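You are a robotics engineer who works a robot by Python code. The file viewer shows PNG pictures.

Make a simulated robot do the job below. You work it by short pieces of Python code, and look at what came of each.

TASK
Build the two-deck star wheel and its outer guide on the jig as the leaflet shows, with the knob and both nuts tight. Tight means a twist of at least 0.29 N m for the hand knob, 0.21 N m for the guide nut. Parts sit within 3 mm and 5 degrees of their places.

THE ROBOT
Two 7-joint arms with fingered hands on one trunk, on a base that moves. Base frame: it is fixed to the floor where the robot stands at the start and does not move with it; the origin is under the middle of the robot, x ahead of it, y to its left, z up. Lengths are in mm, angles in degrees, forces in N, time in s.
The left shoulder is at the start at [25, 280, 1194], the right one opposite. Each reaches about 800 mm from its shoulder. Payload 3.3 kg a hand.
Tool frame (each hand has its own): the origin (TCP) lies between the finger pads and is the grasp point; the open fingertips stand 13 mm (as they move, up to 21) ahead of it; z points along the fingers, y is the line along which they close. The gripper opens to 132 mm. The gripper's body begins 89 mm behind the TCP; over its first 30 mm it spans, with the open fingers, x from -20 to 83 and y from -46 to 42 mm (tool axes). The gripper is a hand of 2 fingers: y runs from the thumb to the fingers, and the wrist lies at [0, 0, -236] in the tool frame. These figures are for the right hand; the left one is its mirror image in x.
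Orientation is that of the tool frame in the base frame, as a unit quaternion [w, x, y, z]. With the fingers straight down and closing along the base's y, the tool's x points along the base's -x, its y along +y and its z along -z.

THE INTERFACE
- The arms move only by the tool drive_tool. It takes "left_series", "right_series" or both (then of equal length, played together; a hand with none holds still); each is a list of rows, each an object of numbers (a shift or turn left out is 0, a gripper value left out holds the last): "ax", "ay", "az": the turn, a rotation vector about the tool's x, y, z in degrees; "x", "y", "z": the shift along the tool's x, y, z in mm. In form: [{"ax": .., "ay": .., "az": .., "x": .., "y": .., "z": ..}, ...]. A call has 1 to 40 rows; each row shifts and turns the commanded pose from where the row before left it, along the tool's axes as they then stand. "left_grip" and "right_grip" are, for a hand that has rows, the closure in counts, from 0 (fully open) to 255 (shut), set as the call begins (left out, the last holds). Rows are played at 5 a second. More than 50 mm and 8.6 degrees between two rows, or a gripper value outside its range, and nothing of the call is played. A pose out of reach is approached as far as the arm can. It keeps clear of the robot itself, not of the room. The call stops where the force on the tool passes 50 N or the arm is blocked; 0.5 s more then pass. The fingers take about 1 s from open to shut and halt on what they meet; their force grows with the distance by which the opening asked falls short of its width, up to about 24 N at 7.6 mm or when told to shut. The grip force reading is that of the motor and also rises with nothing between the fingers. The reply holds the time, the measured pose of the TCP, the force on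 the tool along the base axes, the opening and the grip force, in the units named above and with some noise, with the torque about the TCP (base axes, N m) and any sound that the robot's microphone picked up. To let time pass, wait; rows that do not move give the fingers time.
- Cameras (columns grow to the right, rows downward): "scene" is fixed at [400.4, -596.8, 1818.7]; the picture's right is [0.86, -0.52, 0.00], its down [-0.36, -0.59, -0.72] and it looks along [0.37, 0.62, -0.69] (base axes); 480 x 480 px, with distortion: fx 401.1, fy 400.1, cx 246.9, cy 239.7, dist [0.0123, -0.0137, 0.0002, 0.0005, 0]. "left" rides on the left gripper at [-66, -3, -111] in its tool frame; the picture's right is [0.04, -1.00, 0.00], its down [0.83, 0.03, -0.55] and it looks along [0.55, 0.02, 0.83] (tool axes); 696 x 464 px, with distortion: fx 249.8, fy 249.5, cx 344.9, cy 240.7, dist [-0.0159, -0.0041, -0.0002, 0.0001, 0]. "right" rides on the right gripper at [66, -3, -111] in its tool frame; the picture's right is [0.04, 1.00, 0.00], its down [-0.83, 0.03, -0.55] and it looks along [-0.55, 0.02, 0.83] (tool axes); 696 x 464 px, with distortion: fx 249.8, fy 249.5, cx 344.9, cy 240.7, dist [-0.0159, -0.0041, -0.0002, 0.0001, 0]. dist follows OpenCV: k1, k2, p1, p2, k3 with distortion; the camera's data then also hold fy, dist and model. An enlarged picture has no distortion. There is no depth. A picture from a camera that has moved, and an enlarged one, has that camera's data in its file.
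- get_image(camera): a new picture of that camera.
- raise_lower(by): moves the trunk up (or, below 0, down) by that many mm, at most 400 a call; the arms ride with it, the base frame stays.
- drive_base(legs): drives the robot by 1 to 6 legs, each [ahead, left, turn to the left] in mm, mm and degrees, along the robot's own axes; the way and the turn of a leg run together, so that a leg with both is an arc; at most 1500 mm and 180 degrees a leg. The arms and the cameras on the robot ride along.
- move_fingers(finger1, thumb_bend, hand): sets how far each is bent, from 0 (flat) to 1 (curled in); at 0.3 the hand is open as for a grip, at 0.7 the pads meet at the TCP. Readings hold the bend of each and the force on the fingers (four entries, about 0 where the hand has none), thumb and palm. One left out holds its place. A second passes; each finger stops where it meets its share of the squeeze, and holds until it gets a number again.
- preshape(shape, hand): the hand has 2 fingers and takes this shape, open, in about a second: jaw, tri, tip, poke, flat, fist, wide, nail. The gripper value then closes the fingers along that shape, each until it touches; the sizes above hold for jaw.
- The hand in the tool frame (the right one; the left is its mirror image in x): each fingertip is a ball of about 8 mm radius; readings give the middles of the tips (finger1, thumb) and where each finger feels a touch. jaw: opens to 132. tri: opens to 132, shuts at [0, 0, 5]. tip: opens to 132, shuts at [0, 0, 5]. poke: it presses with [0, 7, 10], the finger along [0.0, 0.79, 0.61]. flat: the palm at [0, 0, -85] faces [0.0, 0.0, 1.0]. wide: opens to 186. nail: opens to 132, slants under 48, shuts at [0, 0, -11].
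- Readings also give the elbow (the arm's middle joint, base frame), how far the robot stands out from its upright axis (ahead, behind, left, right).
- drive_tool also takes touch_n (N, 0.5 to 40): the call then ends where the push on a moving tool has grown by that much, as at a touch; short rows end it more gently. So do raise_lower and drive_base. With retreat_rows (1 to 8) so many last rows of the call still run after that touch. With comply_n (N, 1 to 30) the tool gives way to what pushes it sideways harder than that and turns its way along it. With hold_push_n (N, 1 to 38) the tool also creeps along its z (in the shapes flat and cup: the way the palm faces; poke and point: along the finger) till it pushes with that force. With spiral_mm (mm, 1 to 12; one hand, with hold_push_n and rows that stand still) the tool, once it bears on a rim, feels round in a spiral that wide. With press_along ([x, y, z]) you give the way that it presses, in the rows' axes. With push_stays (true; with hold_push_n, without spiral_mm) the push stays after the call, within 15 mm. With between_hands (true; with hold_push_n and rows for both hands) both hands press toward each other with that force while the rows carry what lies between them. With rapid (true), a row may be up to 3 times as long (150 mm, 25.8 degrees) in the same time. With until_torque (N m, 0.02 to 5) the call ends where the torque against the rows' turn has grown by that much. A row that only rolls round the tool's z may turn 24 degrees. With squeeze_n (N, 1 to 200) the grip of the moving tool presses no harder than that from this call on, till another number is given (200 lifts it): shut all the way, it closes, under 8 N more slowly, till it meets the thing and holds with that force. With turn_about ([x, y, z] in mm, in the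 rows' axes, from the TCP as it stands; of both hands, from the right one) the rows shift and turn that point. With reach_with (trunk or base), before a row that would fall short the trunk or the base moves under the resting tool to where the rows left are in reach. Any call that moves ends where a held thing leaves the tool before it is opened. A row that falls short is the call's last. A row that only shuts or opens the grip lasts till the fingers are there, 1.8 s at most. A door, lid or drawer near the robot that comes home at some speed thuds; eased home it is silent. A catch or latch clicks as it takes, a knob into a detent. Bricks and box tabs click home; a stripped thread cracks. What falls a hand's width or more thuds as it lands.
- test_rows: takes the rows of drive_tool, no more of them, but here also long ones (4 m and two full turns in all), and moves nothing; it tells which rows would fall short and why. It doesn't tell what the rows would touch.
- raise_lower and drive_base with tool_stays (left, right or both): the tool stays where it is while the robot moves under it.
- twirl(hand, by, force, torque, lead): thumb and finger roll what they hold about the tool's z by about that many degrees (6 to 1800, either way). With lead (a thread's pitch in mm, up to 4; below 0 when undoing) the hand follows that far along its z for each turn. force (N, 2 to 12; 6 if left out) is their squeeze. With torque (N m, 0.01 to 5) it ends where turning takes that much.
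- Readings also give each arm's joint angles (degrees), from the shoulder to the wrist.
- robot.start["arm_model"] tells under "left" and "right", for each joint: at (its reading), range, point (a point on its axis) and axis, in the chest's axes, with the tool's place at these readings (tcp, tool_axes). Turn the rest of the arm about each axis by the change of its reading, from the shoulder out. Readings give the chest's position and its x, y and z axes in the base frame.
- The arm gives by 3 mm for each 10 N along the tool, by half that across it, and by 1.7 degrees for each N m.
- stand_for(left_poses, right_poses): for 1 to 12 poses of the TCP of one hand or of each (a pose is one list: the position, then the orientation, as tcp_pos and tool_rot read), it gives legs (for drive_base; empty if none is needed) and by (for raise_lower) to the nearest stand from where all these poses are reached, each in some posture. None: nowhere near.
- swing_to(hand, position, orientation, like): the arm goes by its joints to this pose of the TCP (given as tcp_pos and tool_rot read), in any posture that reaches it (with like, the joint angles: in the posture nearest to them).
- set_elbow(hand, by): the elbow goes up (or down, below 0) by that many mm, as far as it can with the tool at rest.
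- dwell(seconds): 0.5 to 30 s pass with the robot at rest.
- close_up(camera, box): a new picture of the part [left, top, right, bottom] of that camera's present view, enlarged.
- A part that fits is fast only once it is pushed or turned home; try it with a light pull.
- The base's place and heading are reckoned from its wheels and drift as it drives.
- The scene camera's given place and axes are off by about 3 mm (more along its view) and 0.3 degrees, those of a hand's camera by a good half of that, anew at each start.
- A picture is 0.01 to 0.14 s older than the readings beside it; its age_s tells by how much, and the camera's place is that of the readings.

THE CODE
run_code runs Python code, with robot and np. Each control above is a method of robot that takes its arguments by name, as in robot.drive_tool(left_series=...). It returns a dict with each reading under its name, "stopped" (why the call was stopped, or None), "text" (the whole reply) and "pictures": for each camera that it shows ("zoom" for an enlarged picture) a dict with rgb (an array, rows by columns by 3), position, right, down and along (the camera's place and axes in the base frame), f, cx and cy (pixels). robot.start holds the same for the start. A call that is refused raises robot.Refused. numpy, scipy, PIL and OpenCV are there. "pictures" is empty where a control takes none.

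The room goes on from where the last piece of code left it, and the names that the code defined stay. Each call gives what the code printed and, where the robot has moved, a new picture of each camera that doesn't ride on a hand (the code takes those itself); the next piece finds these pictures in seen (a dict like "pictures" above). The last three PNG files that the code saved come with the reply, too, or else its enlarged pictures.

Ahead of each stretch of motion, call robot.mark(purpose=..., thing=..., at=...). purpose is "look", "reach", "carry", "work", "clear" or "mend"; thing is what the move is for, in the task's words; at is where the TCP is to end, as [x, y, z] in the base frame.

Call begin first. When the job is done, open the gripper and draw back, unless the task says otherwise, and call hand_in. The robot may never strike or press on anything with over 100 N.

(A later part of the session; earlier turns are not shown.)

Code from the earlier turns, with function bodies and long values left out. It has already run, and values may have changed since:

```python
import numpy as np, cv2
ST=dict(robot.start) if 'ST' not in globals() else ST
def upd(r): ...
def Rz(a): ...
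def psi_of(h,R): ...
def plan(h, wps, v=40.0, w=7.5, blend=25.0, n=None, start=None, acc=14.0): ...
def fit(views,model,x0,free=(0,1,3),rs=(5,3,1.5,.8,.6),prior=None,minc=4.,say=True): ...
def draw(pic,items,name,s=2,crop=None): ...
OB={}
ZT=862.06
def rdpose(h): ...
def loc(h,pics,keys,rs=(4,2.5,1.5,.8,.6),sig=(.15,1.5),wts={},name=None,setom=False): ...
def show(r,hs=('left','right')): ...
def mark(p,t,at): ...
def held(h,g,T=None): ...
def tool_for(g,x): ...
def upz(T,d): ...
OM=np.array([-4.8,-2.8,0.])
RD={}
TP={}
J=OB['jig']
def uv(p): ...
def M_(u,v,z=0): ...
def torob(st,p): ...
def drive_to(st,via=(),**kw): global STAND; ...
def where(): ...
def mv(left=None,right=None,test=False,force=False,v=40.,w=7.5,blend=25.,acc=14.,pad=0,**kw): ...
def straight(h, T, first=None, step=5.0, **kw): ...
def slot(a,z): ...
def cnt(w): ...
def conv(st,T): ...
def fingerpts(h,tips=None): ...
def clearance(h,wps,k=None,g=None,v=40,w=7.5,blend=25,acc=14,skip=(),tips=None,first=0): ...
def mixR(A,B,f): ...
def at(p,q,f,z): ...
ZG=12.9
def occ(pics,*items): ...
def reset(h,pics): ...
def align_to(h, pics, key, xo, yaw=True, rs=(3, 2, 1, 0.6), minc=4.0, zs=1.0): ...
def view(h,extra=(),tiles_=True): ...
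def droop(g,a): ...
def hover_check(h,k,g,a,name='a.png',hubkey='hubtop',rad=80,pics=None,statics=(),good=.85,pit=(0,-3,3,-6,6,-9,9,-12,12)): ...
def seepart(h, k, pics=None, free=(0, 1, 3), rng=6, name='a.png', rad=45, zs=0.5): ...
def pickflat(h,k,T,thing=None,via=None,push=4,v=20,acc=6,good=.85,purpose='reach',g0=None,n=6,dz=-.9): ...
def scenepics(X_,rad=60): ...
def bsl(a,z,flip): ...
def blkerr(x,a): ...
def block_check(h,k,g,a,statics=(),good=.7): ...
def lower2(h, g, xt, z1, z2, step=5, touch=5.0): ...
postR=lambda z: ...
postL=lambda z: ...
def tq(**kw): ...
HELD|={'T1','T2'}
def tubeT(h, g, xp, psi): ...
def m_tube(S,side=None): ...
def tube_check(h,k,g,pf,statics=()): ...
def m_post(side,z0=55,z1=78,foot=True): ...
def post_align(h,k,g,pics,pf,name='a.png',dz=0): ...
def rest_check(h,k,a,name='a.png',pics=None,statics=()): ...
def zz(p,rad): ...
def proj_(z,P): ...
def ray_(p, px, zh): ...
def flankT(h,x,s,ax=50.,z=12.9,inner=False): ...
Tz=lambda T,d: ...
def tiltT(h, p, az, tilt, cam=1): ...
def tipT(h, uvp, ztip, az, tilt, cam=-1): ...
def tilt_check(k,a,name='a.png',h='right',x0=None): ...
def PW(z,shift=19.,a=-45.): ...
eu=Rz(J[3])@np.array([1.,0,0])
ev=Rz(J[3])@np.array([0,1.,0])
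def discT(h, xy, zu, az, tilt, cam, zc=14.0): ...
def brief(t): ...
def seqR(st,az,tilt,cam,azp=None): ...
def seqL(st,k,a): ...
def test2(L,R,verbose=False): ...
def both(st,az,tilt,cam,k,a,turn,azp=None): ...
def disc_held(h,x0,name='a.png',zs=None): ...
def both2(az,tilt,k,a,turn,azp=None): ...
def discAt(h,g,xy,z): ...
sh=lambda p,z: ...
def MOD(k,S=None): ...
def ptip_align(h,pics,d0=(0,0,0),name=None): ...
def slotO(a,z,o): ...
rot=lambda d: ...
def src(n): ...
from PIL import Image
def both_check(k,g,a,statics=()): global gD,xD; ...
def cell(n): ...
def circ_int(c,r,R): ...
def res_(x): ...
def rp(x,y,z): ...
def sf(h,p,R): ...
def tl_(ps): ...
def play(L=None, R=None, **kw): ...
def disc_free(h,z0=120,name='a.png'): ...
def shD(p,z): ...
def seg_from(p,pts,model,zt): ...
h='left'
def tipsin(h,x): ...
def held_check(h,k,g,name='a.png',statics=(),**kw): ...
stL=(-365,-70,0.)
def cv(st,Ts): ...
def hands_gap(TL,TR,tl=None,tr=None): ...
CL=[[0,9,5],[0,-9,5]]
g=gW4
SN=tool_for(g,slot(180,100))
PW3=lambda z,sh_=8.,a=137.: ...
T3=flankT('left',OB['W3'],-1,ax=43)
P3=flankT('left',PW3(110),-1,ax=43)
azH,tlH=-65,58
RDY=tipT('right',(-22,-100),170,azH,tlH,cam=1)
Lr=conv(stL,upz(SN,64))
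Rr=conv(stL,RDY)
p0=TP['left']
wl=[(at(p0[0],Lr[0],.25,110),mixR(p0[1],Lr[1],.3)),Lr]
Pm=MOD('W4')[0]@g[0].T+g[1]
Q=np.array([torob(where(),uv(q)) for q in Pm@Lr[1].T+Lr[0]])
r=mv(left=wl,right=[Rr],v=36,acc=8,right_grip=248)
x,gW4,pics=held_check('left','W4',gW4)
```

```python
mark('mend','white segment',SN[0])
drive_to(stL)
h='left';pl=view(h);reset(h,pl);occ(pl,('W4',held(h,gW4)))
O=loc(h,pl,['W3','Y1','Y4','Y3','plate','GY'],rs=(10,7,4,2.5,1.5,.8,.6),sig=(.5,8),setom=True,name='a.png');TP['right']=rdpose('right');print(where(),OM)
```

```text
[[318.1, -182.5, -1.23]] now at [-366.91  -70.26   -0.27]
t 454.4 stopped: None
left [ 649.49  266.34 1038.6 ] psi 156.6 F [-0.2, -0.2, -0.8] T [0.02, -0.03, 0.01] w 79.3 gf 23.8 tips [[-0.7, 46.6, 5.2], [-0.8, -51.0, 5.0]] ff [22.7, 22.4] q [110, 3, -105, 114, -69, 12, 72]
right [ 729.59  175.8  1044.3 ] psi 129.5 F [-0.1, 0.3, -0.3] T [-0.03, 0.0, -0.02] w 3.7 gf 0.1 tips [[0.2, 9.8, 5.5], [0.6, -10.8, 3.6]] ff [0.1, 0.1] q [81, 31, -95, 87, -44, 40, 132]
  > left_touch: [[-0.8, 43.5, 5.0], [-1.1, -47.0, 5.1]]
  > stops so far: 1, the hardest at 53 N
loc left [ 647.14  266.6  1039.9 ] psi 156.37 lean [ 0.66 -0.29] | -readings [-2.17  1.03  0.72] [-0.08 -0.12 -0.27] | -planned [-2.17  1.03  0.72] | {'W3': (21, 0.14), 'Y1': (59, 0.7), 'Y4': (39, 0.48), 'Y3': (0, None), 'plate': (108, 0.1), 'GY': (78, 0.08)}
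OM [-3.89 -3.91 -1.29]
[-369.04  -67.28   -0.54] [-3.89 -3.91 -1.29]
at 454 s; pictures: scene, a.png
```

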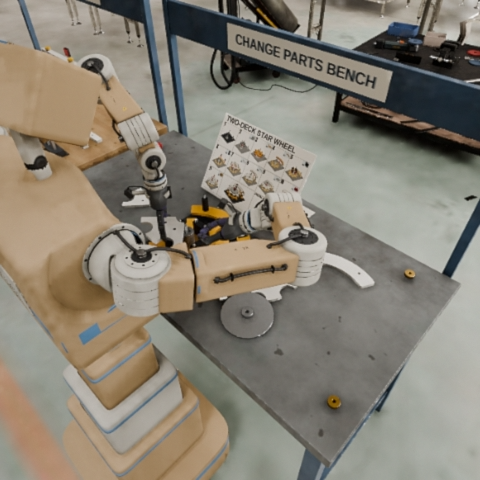

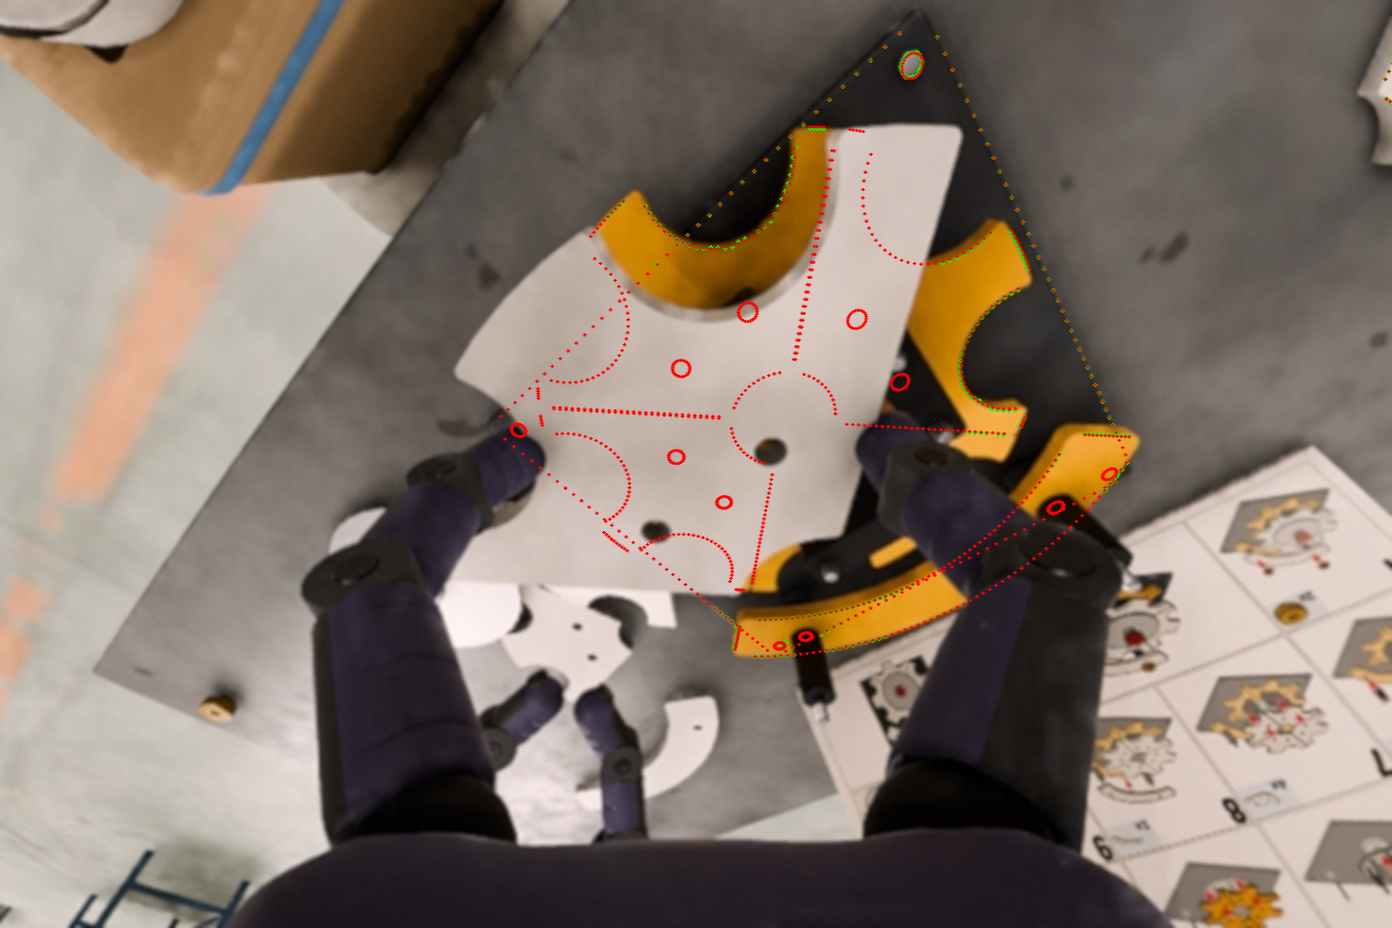

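```python
g=gW4;OB['hub'][3]=15.5
Th=tool_for(g,slot(180,116))
print(clearance(h,[upz(Th,20),Th],'W4',g))
r=mv(left=[upz(Th,22),Th],v=14,acc=5,blend=10)
x,gW4,pics=hover_check(h,'W4',g,180,pit=(0,-2,2))
print(OB['hub'])
pr=view('right');reset('right',pr);occ(pr);draw(pr[0],[(MOD('W4'),x),(MOD('hubtop'),OB['hub'])],'b.png',s=2)
```

```text
clearance {'fingers': (16.9, 'pin', 59), 'part': (8.0, 'pin', 58)}
8.0
7 rows t 456.1 stopped: None
left [645.64 272.41 990.6 ] psi 156.3 F [0.8, 0.3, -0.6] T [0.0, 0.0, -0.03] w 79.3 gf 23.5 tips [[-0.7, 46.6, 5.2], [-0.8, -51.0, 5.0]] ff [22.7, 22.3] q [104, 2, -110, 113, -67, 4, 70]
  > left_touch: [[0.7, 42.9, 4.8], [-1.2, -47.2, 4.7]]
  > left joints allow a turn about the tool's z of: [250.0, -100.0]
  > stops so far: 1, the hardest at 53 N
fit [ 717.54  286.48  977.55 -164.71   -0.03   -0.36] inl 148/155 start (0, 0, 0, 0) above bench 115.49 origin in tool [ 59.62 -41.27  13.78]
fit [718.28 286.96 892.49  15.23   0.     0.  ] n 106/200 inl 82 med 0.097
  shift [ 0.02 -0.86 -0.43]
holes (radial, across, height): [  0.82   0.33 114.95] [  0.87   0.33 115.22] pitch -0.0 roll -0.4
[718.3  286.1  892.06  15.23   0.     0.  ]
at 456 s; pictures: scene, a.png, b.png
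```

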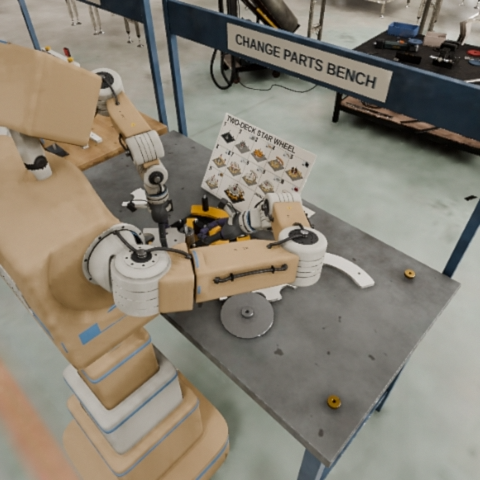

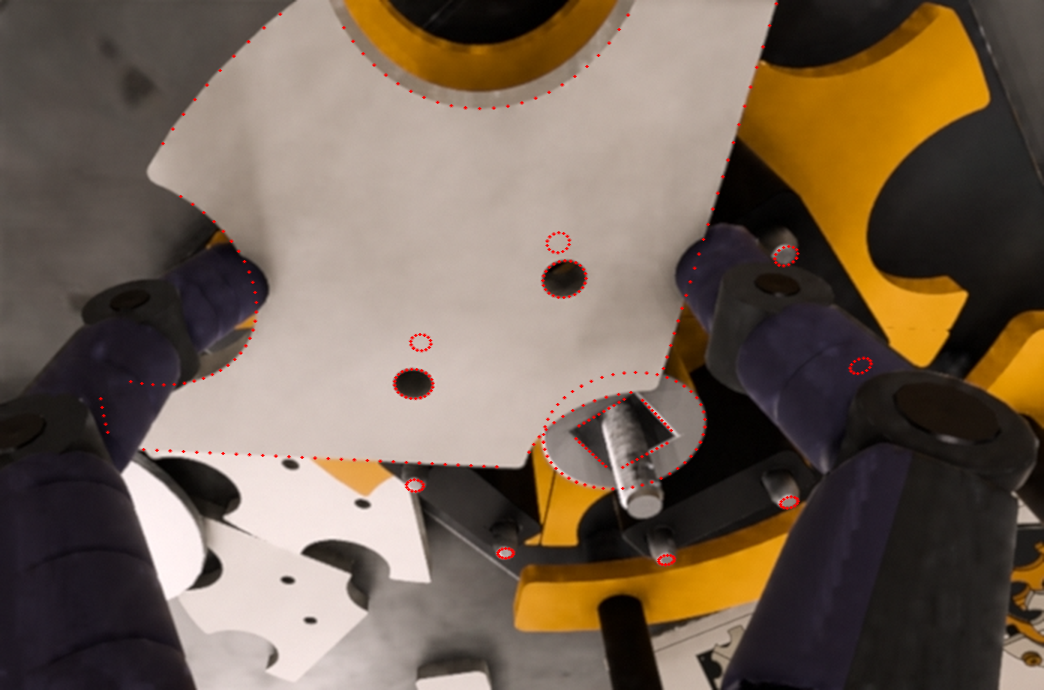

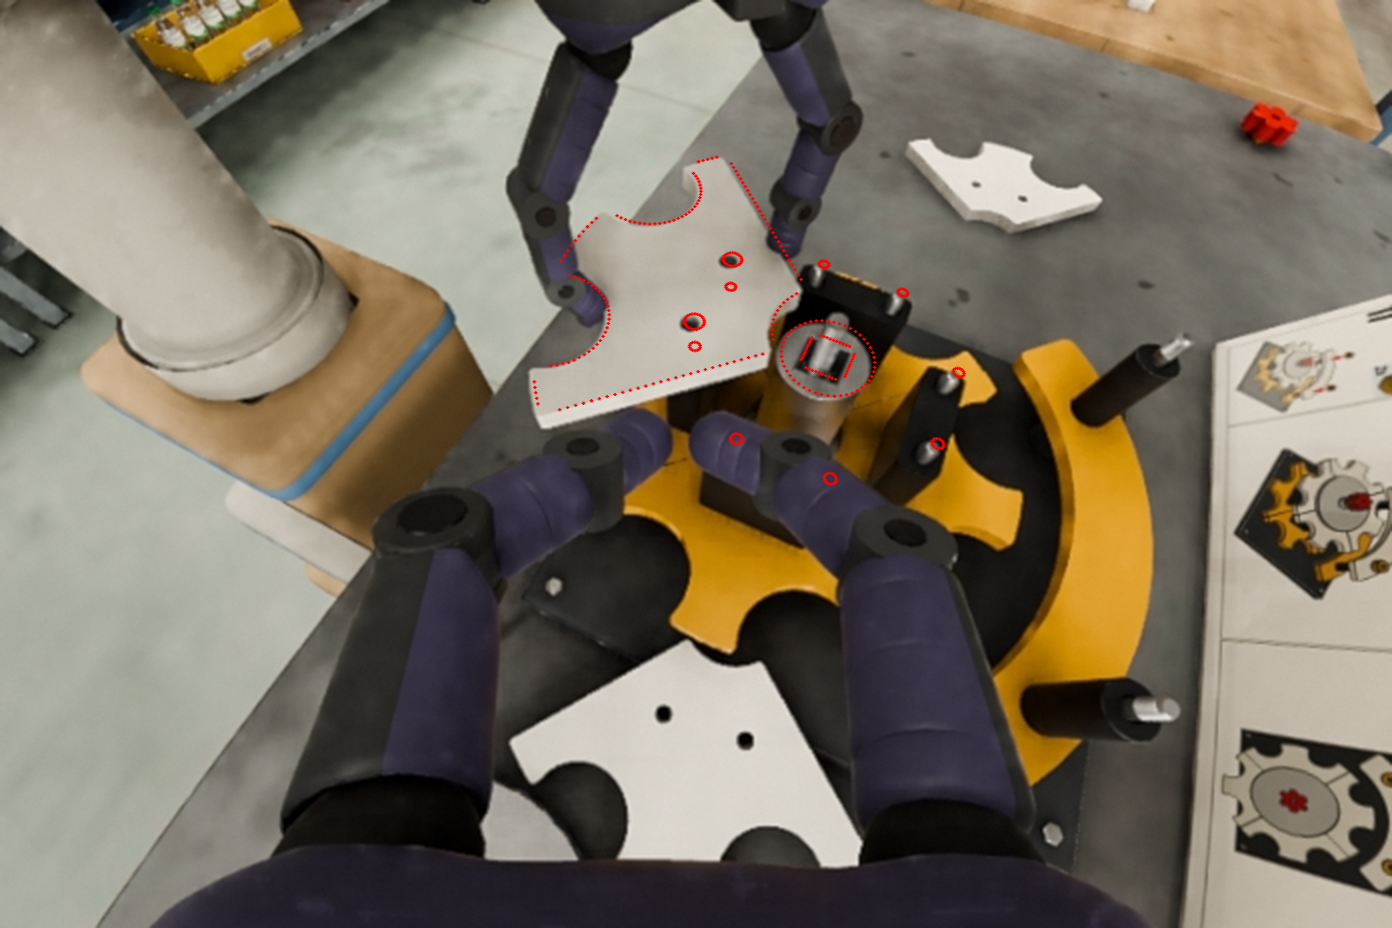

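```python
g=gW4
r,zb=lower2(h,g,slot(180,100),112.5,99.3,step=3.5,touch=4.)
x,gW4,pics=hover_check(h,'W4',g,180,pit=(0,-2,2))
pr=view('right');reset('right',pr);occ(pr,('W4',x))
yh,Oh=align_to('right',pr,'hubtop',OB['hub'],rs=(5,3,2,1,.6),zs=2.);print(yh)
draw(pr[0],[(MOD('W4'),x),(MOD('hubtop'),OB['hub'],Oh),(MOD('ptips'),OB['ptips']),(MOD('W2'),OB['W2'])],'b.png',s=2)
```

```text
t 457.8 stopped: None
left [647.27 273.67 975.2 ] psi 156.3 F [1.1, 0.0, 0.5] T [0.02, 0.05, 0.0] w 79.3 gf 24.1 tips [[-0.7, 46.6, 5.2], [-0.8, -51.0, 5.0]] ff [22.8, 22.3] q [101, 3, -111, 112, -66, 2, 69]
  > left_touch: [[-0.2, 43.3, 4.5], [-1.0, -47.6, 4.1]]
  > left joints allow a turn about the tool's z of: [250.0, -100.0]
  > stops so far: 1, the hardest at 53 N
part bottom by readings 100.2
fit [ 718.88  286.52  962.11 -164.65    0.12    0.39] inl 149/156 start (0, 0, 0, 0) above bench 100.05 origin in tool [ 59.59 -41.26  13.57]
fit [718.13 286.32 892.41  15.36   0.     0.  ] n 159/200 inl 109 med 0.133
  shift [ 0.17 -0.22 -0.35]
holes (radial, across, height): [-0.77 -0.   99.72] [-0.78 -0.   99.43] pitch 0.1 roll 0.4
fit [717.95 283.52 891.25  15.09   0.     0.  ] n 169/200 inl 95 med 0.206
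  shift [0.35 2.58 0.81]
15.09256880658325
at 458 s; pictures: scene, a.png, b.png
```

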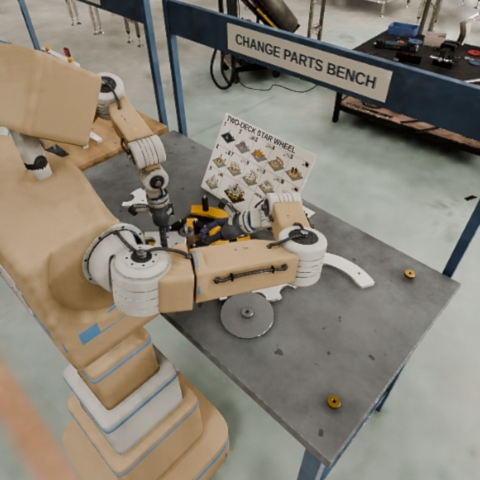

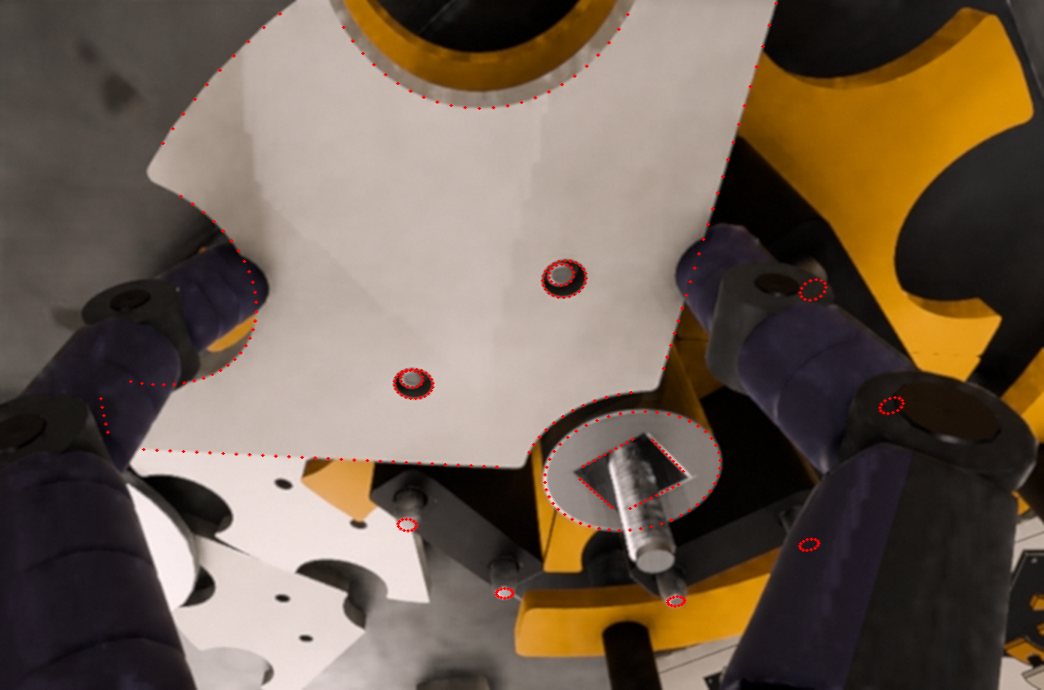

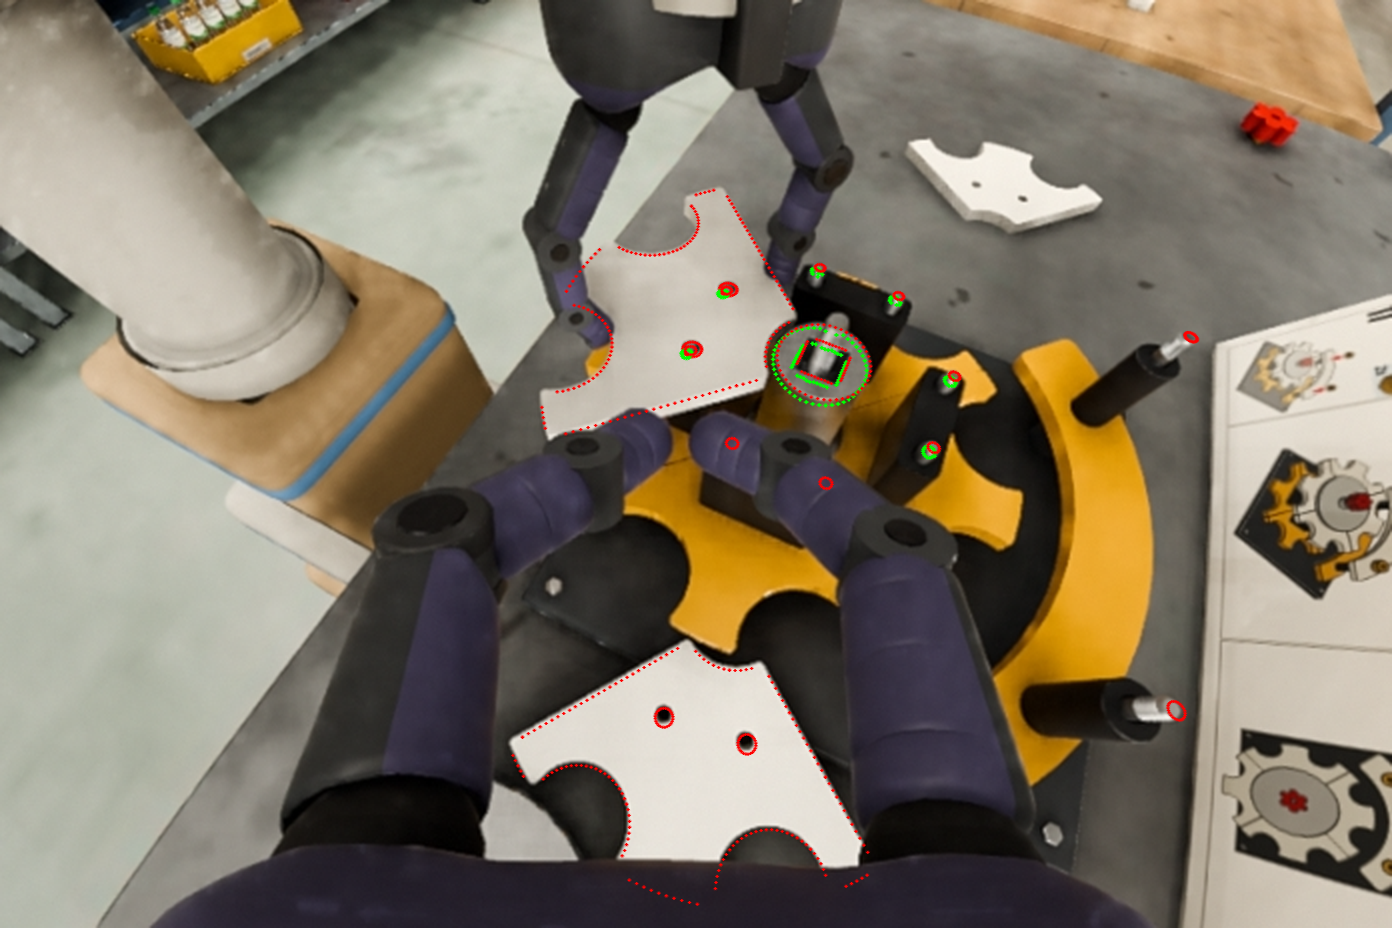

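```python
OB['W4']=slot(180,100)
HD=tipT('right',(-50,-27),110,azH,tlH,cam=1)
wr=[upz(HD,24),upz(HD,9)]
print(min(hands_gap(TP['left'],T_,None,CL) for T_ in plan('right',wr+[HD],16,7,15,n=30,acc=6,start=TP['right'])),clearance('right',wr,tips=CL))
mark('work','white segment',HD[0])
r=mv(right=wr,v=18,acc=6,blend=14)
pr=view('right');reset('right',pr);occ(pr,('W4',OB['W4']))
yh,Oh=align_to('right',pr,'hubtop',OB['hub'],rs=(5,3,2,1,.6),zs=2.);occ(pr)
xw,Ow=fit(pr,MOD('W4'),OB['W4'],free=(0,1,2),rs=(2.5,1.5,.8,.6));print(xw-OB['W4'])
def tipsuv(h):return [(uv(q).round(1),round(q[2]-ZT-8,1)) for q in [TP[h][0]+TP[h][1]@np.array(t) for t in ST[h+'_fingertips']]]
print(tipsuv('right'))
draw(pr[0],[(MOD('W4'),OB['W4']),(MOD('hubtop'),OB['hub'])],'b.png',s=2)
```

```text
clearance {'fingers': (11.7, 'pin', 59)}
21.453312904134734 11.7
9 rows t 460.2 stopped: None
right [681.02 244.2  990.5 ] psi 130.3 F [0.6, 0.5, -0.4] T [-0.01, -0.02, 0.0] w 3.7 gf 0.0 tips [[0.2, 9.8, 5.5], [0.6, -10.8, 3.6]] ff [0.0, 0.0] q [73, 18, -96, 81, -40, 32, 132]
  > left_touch: [[0.0, 43.0, 5.6], [-0.9, -46.5, 4.8]]
  > right joints allow a turn about the tool's z of: [60.0, -340.0]
  > stops so far: 1, the hardest at 53 N
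fit [718.98 285.59 890.41  15.41   0.     0.  ] n 82/200 inl 56 med 0.098
  shift [-0.68  0.51  1.65]
fit [717.97 287.11 961.67 195.36   0.     0.  ] n 119/196 inl 107 med 0.069
[-0.33  1.01 -0.39  0.    0.    0.  ]
[(array([-41. , -22.2]), np.float64(119.8)), (array([-59. , -32.3]), np.float64(121.2))]
at 460 s; pictures: scene, b.png
```

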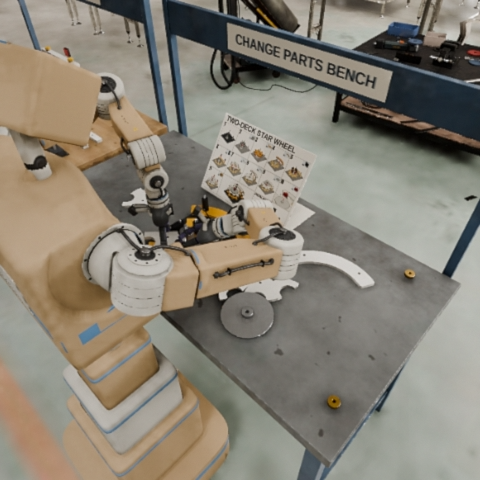

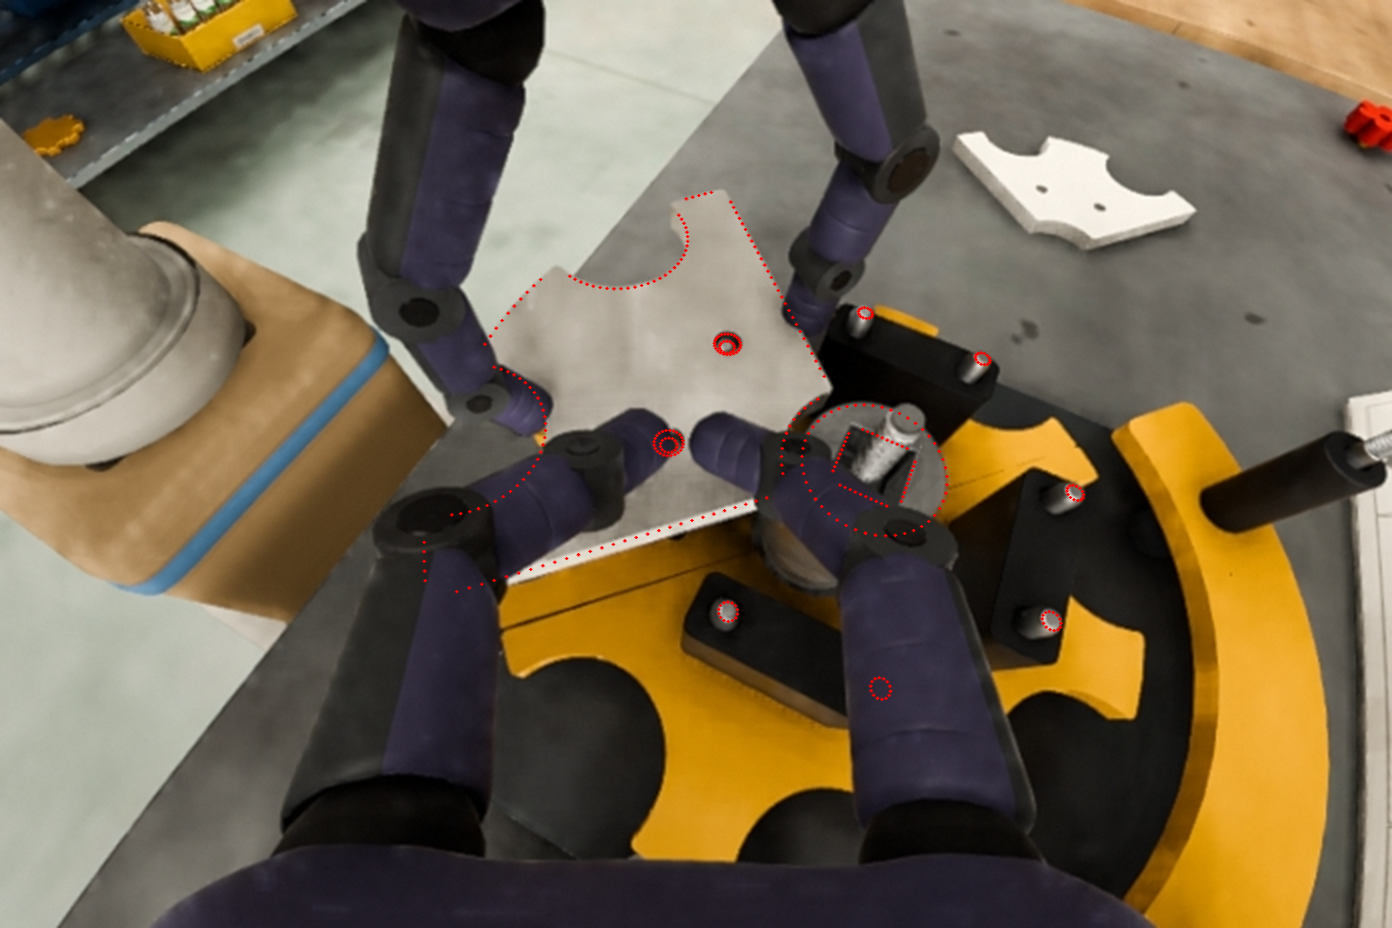

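```python
p0=TP['right'];A=(p0[0]-eu*2.5+[0,0,-4.5],p0[1])
r=straight('right',upz(A,-8),first=A,step=1.6,touch_n=1.5)
print([(uv(q).round(1),round(q[2]-ZT-8,1)) for q in [TP['right'][0]+TP['right'][1]@np.array(t) for t in ST['right_fingertips']]]);show(r,('left',))
pl=view('left');Image.fromarray(pl[0]['rgb']).resize((1392,928),Image.BICUBIC).save('a.png')
```

```text
t 461.8 stopped: stopped in row 6 (right hand): the force on the tool changed by as much as was asked; the commanded pose now lies on the row's line, as far along as the tool got
right [677.55 241.28 981.9 ] psi 130.3 F [0.4, -0.4, 1.5] T [-0.05, 0.01, 0.01] w 3.8 gf 0.0 tips [[0.2, 9.8, 5.5], [0.6, -10.8, 3.6]] ff [0.1, 1.2] q [72, 18, -96, 81, -40, 32, 131]
  > left_touch: [[-0.3, 43.0, 4.8], [-1.0, -46.8, 5.3]]
  > right_touch: [-, [-5.4, -12.4, 14.5]]
  > right joints allow a turn about the tool's z of: [60.0, -340.0]
  > stops so far: 1, the hardest at 53 N
  > stopped in row 6 (right hand): the force on the tool changed by as much as was asked; the commanded pose now lies on the row's line, as far along as the tool got
[(array([-44.2, -24.1]), np.float64(109.0)), (array([-62.2, -34.2]), np.float64(110.5))]
t 461.8 stopped: stopped in row 6 (right hand): the force on the tool changed by as much as was asked; the commanded pose now lies on the row's line, as far along as the tool got
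left [646.98 273.98 975.  ] psi 156.3 F [-0.8, -1.6, 0.4] T [0.06, -0.01, 0.01] w 79.3 gf 24.1 tips [[-0.7, 46.6, 5.2], [-0.8, -51.0, 5.0]] ff [23.2, 22.1] q [101, 3, -112, 112, -66, 2, 69]
  > left_touch: [[-0.3, 43.0, 4.8], [-1.0, -46.8, 5.3]]
  > right_touch: [-, [-5.4, -12.4, 14.5]]
  > right joints allow a turn about the tool's z of: [60.0, -340.0]
  > stops so far: 1, the hardest at 53 N
  > stopped in row 6 (right hand): the force on the tool changed by as much as was asked; the commanded pose now lies on the row's line, as far along as the tool got
at 462 s; pictures: scene, a.png
```

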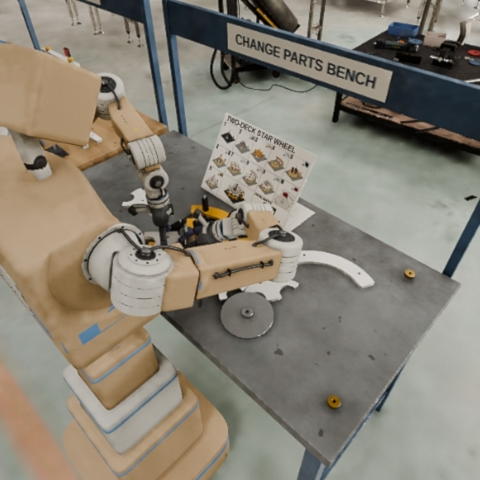

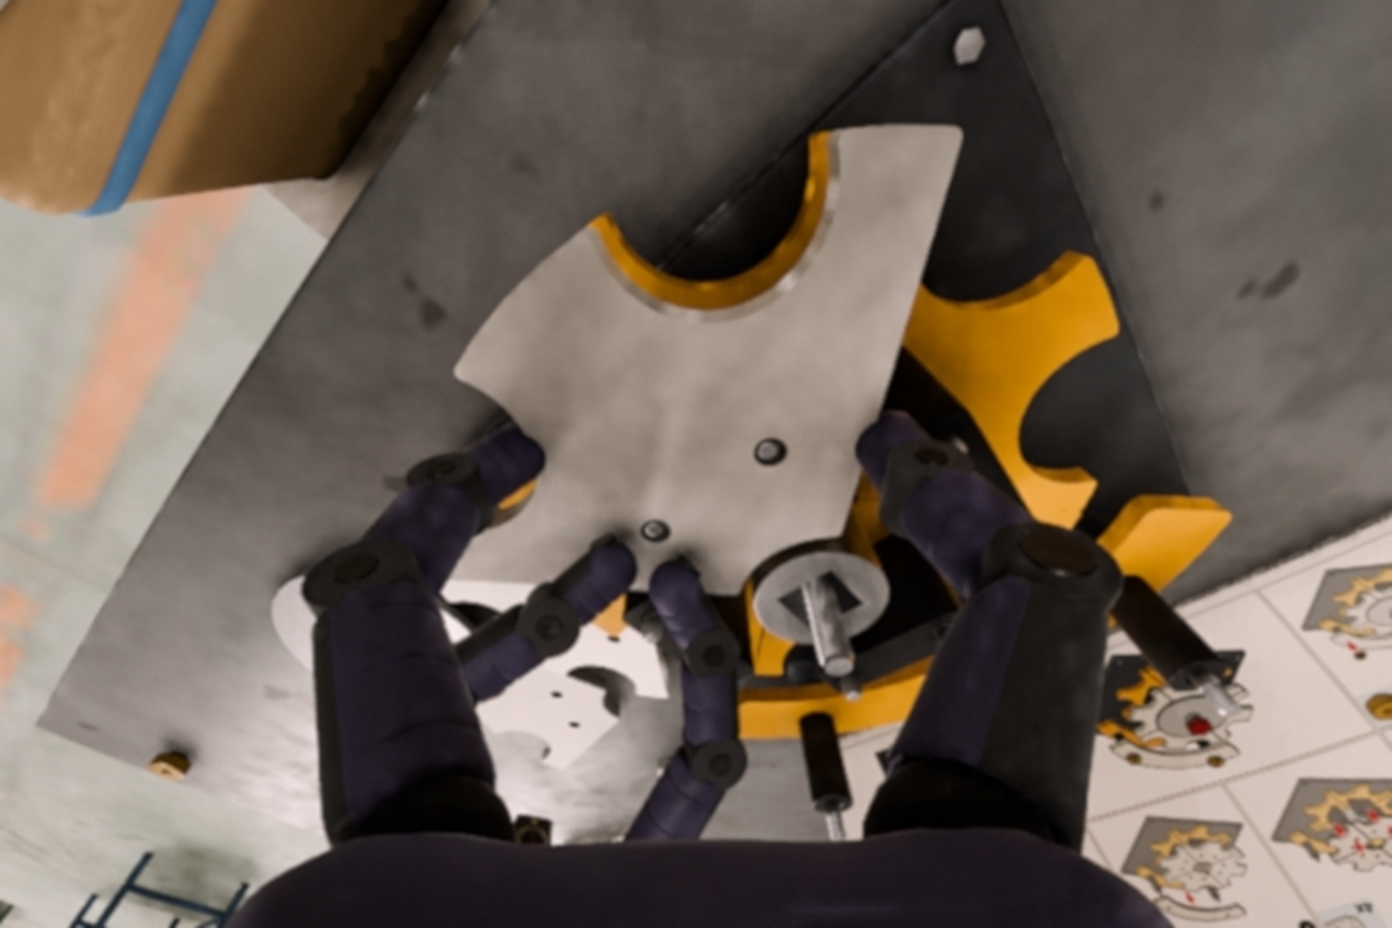

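```python
p0=TP['right'];inn=Rz(J[3]+15)@np.array([1.,0,0]);A=(p0[0]+inn*5+[0,0,-.6],p0[1])
mark('clear','white segment',upz(TP['left'],40)[0])
r=play([TP['left']]*4,[((p0[0]+A[0])/2,p0[1]),A,A,A],left_grip=cnt(96));HELD.discard('W4')
x=tilt_check('W4',180,h='left')
```

```text
t 463.0 stopped: None
left [646.79 274.18 974.9 ] psi 156.3 F [0.3, 0.5, -0.2] T [-0.01, -0.01, -0.01] w 97.0 gf 0.1 tips [[-0.1, 55.7, 5.4], [-0.1, -57.3, 4.9]] ff [0.0, 0.0] q [101, 3, -112, 112, -66, 2, 69]
right [681.69 243.09 981.9 ] psi 130.1 F [-0.2, -0.7, 1.8] T [0.01, 0.04, 0.0] w 2.7 gf 0.1 tips [[0.2, 9.8, 5.5], [-0.3, -10.9, 5.2]] ff [0.0, 2.9] q [72, 18, -96, 79, -40, 32, 131]
  > left_mean force: [-0.3, -0.08, -0.16]
  > right_mean force: [-0.35, -1.06, 2.0]
  > right_touch: [-, [-5.1, -12.0, 15.7]]
  > left joints allow a turn about the tool's z of: [250.0, -100.0]
  > right joints allow a turn about the tool's z of: [60.0, -340.0]
  > stops so far: 1, the hardest at 53 N
inl 159
holes (radial, across, height): [-0.54 -0.67 99.98] [ -0.47  -0.67 100.05] pitch 0.0 roll -0.1
at 463 s; pictures: scene, a.png
```

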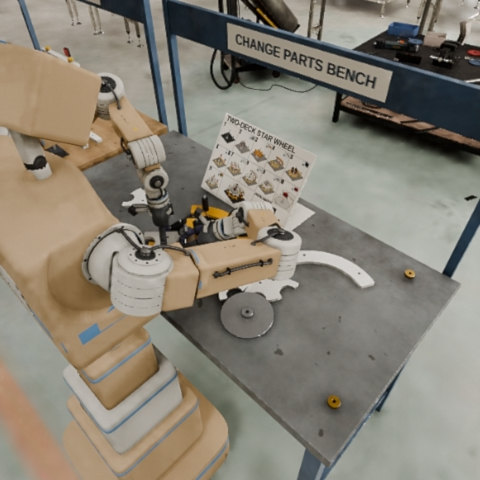

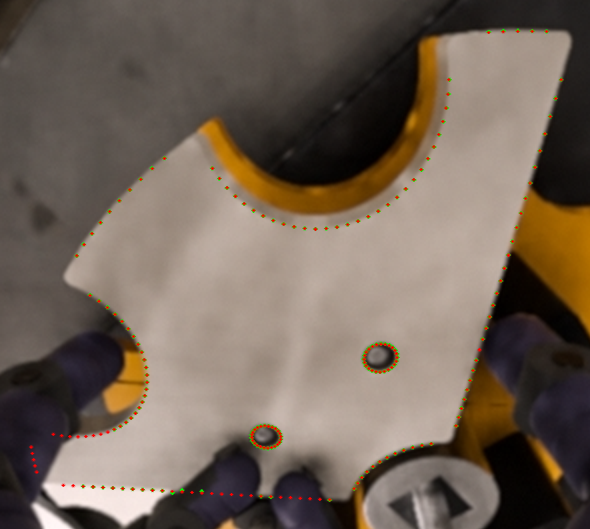

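```python
h='left';TP[h]=rdpose(h);p0=TP[h];T3=flankT(h,OB['W3'],-1,ax=43,z=ZG)
wl=[upz(p0,42),(M_(-20,130,160),mixR(p0[1],T3[1],.4)),(M_(70,320,110),mixR(p0[1],T3[1],.92)),upz(T3,44)]
ps=plan(h,wl,32,7.5,16,n=50,acc=7,start=p0)
print(min(hands_gap(T_,TP['right']) for T_ in ps),[(round(np.linalg.norm(p[:2]-p0[0][:2]),1),round(p[2]-ZT)) for p,R in ps[:14:2]])
print(clearance(h,wl,first=9),tq(left=wl+[T3],v=32,acc=7))
mark('reach','white segment',T3[0]);zr0=rdpose('right')[0].copy()
r=mv(left=wl,v=32,acc=7,blend=16);show(r,('right',));print(rdpose('right')[0]-zr0,ST['chest position'])
pics=seepart(h,'W3',rad=110)
pr=view('right');Image.fromarray(pr[0]['rgb']).resize((1392,928),Image.BICUBIC).save('b.png')
```

```text
25.674688325424782 [(np.float64(0.0), 113), (np.float64(0.0), 118), (np.float64(0.0), 126), (np.float64(0.0), 139), (np.float64(2.6), 153), (np.float64(19.4), 156), (np.float64(41.4), 156)]
clearance {'fingers': (33.1, 'W4', 11)}
33.1 (True, '21 rows; every row is in reach')
20 rows t 468.2 stopped: None
left [710.83 652.23 918.1 ] psi 69.3 F [0.1, 0.0, 1.3] T [0.01, -0.02, 0.0] w 97.3 gf 0.0 tips [[-0.1, 55.7, 5.4], [-0.1, -57.3, 4.9]] ff [0.1, 0.0] q [92, 39, -124, 64, -61, 15, -97]
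  > right_touch: [[-5.3, 8.3, 13.5], [-5.3, -11.9, 13.5]]
  > left joints allow a turn about the tool's z of: [80.0, -290.0]
  > stops so far: 1, the hardest at 53 N
t 468.2 stopped: None
right [680.84 245.21 982.4 ] psi 130.1 F [0.3, 0.4, 2.1] T [0.02, 0.04, 0.0] w 3.9 gf 0.1 tips [[0.2, 9.8, 5.5], [0.2, -9.2, 3.6]] ff [0.4, 2.1] q [72, 17, -96, 79, -40, 32, 130]
  > right_touch: [[-5.3, 8.3, 13.5], [-5.3, -11.9, 13.5]]
  > left joints allow a turn about the tool's z of: [80.0, -290.0]
  > stops so far: 1, the hardest at 53 N
[-0.85  2.12  0.5 ] [394.9, 122.5, 1317.1]
W3 [724.54 584.38 861.77 107.92   0.     0.  ] inl 178/196 moved [ 0.07  0.56 -0.29 -0.08  0.    0.  ]
at 468 s; pictures: scene, a.png, b.png
```

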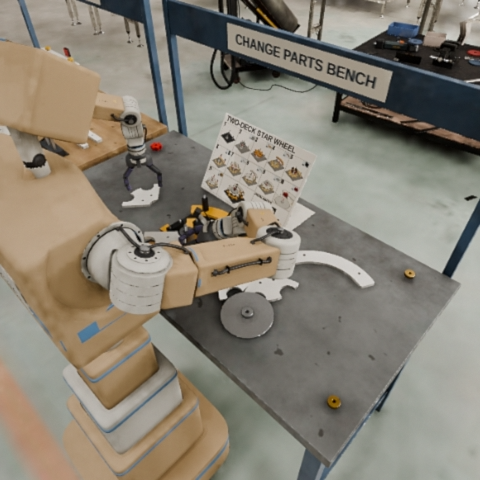

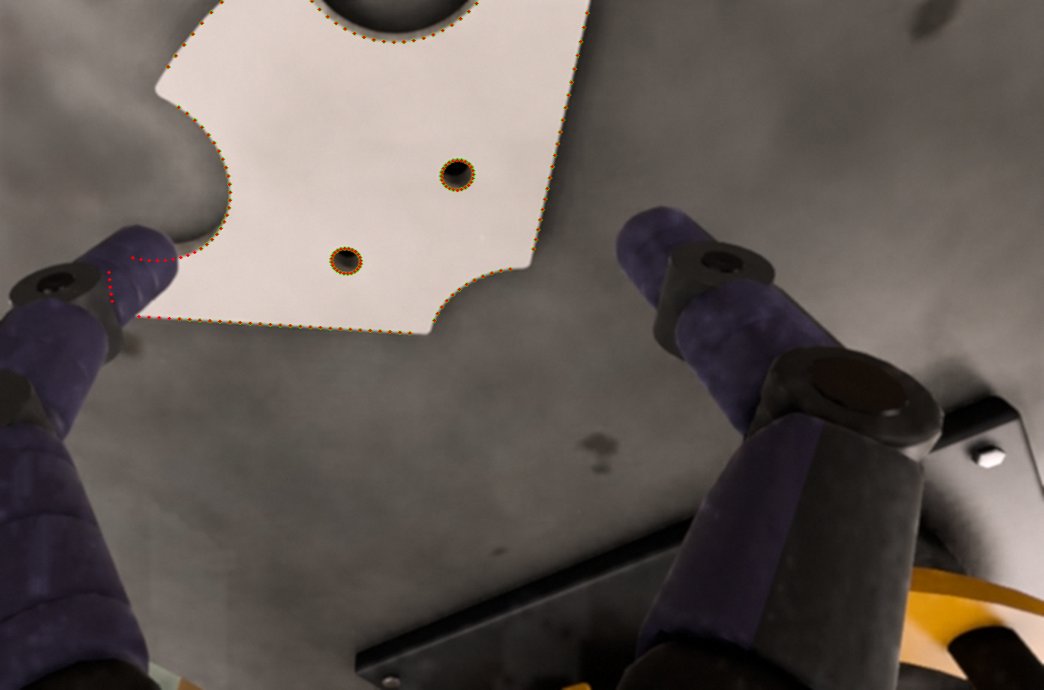

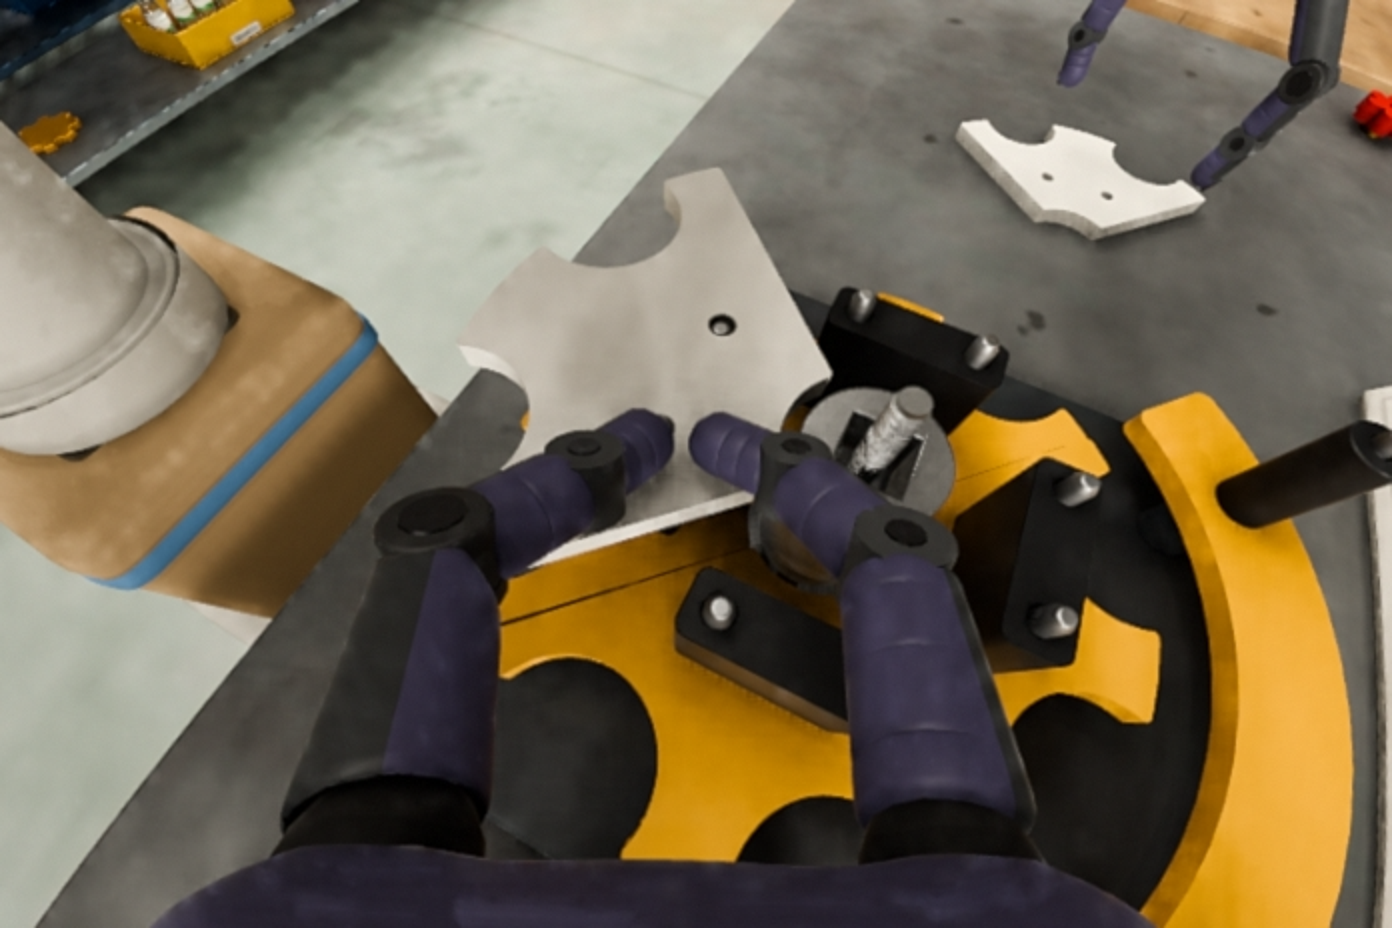

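```python
T3=flankT(h,OB['W3'],-1,ax=43,z=ZG)
x,gW3,pics=pickflat(h,'W3',T3,thing='white segment',via=[upz(T3,20)],v=12,acc=4,g0=cnt(108));tipsin(h,x);show(r,('right',))
print(ST['right_finger forces'][:2])
g=gW3;p0=TP[h];Th=tool_for(g,PW3(121,2))
wl=[upz(p0,34),(M_(62,320,92),mixR(p0[1],Th[1],.25)),(M_(-5,200,150),mixR(p0[1],Th[1],.8)),(Th[0]+ev*30-eu*8+[0,0,14],Th[1]),Th]
HELD.add('W3');[clearance(h,wl,'W3',droop(g,d_),first=3) for d_ in(-2,2)]
def part_gap(k,g,T,ho):
    F=fingerpts(ho);A=F[:,:3]@TP[ho][1].T+TP[ho][0];P=MOD(k)[0]@g[0].T+g[1];return (np.linalg.norm((P@T[1].T+T[0])[:,None]-A[None],axis=2)-F[None,:,3]).min()
TP['right']=(rdpose('right')[0]+[-.5,3.,2.],rdpose('right')[1])
print(min(part_gap('W3',g,T_,'right') for T_ in plan(h,wl+[tool_for(g,PW3(110))],30,7.5,25,n=60,acc=7,start=p0)),tq(left=wl,v=30,acc=7))
```

```text
7 rows t 470.1 stopped: None
left [710.42 656.14 873.6 ] psi 68.8 F [0.6, 0.2, -0.4] T [0.03, 0.04, 0.01] w 107.3 gf 0.2 tips [[-0.1, 62.3, 4.8], [0.2, -62.9, 5.4]] ff [0.2, 0.0] q [86, 36, -125, 56, -55, 16, -99]
  > right_touch: [-, [-4.7, -12.4, 13.7]]
  > left joints allow a turn about the tool's z of: [80.0, -310.0]
  > stops so far: 1, the hardest at 53 N
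t 473.2 stopped: None
left [710.02 656.05 873.7 ] psi 68.8 F [-0.6, 1.2, 5.9] T [0.06, 0.14, -0.03] w 80.0 gf 24.6 tips [[0.5, 49.1, 4.1], [0.1, -51.4, 4.9]] ff [27.1, 22.8] q [85, 36, -125, 56, -55, 17, -100]
  > left_mean force: [-1.2, 0.45, 4.21]
  > left_touch: [[-1.7, 45.4, 6.2], [-0.9, -46.1, 5.7]]
  > right_mean force: [0.22, -0.19, 1.97]
  > right_touch: [-, [-5.3, -12.1, 15.0]]
  > left joints allow a turn about the tool's z of: [80.0, -310.0]
  > stops so far: 1, the hardest at 53 N
fit [725.75 584.65 861.57 107.59  -0.16  -0.04] inl 152/157 start (0, 0, 0, 0) above bench -0.49 origin in tool [ 60.36 -39.45  12.45]
TCP over the underside 12.6
tips in part [102.2  31.4   8.2] [ 39.5 -47.1   7.5] COM off the grip line 1.8
t 468.2 stopped: None
right [681.03 244.7  982.8 ] psi 130.1 F [0.8, 0.3, 2.7] T [-0.03, 0.01, 0.01] w 2.2 gf 0.1 tips [[0.2, 9.8, 5.5], [0.2, -9.6, 5.1]] ff [0.1, 2.7] q [72, 17, -97, 79, -40, 33, 130]
  > right_touch: [[-5.3, 8.3, 13.5], [-5.3, -11.9, 13.5]]
  > left joints allow a turn about the tool's z of: [80.0, -290.0]
  > stops so far: 1, the hardest at 53 N
[0.1, 0.0]
clearance {'fingers': (14.3, 'W4', 59), 'part': (9.0, 'W4', 59)}
clearance {'fingers': (14.3, 'W4', 59), 'part': (9.5, 'W4', 59)}
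4.527322314324456 (True, '18 rows; every row is in reach')
at 473 s; pictures: scene, a.png
```

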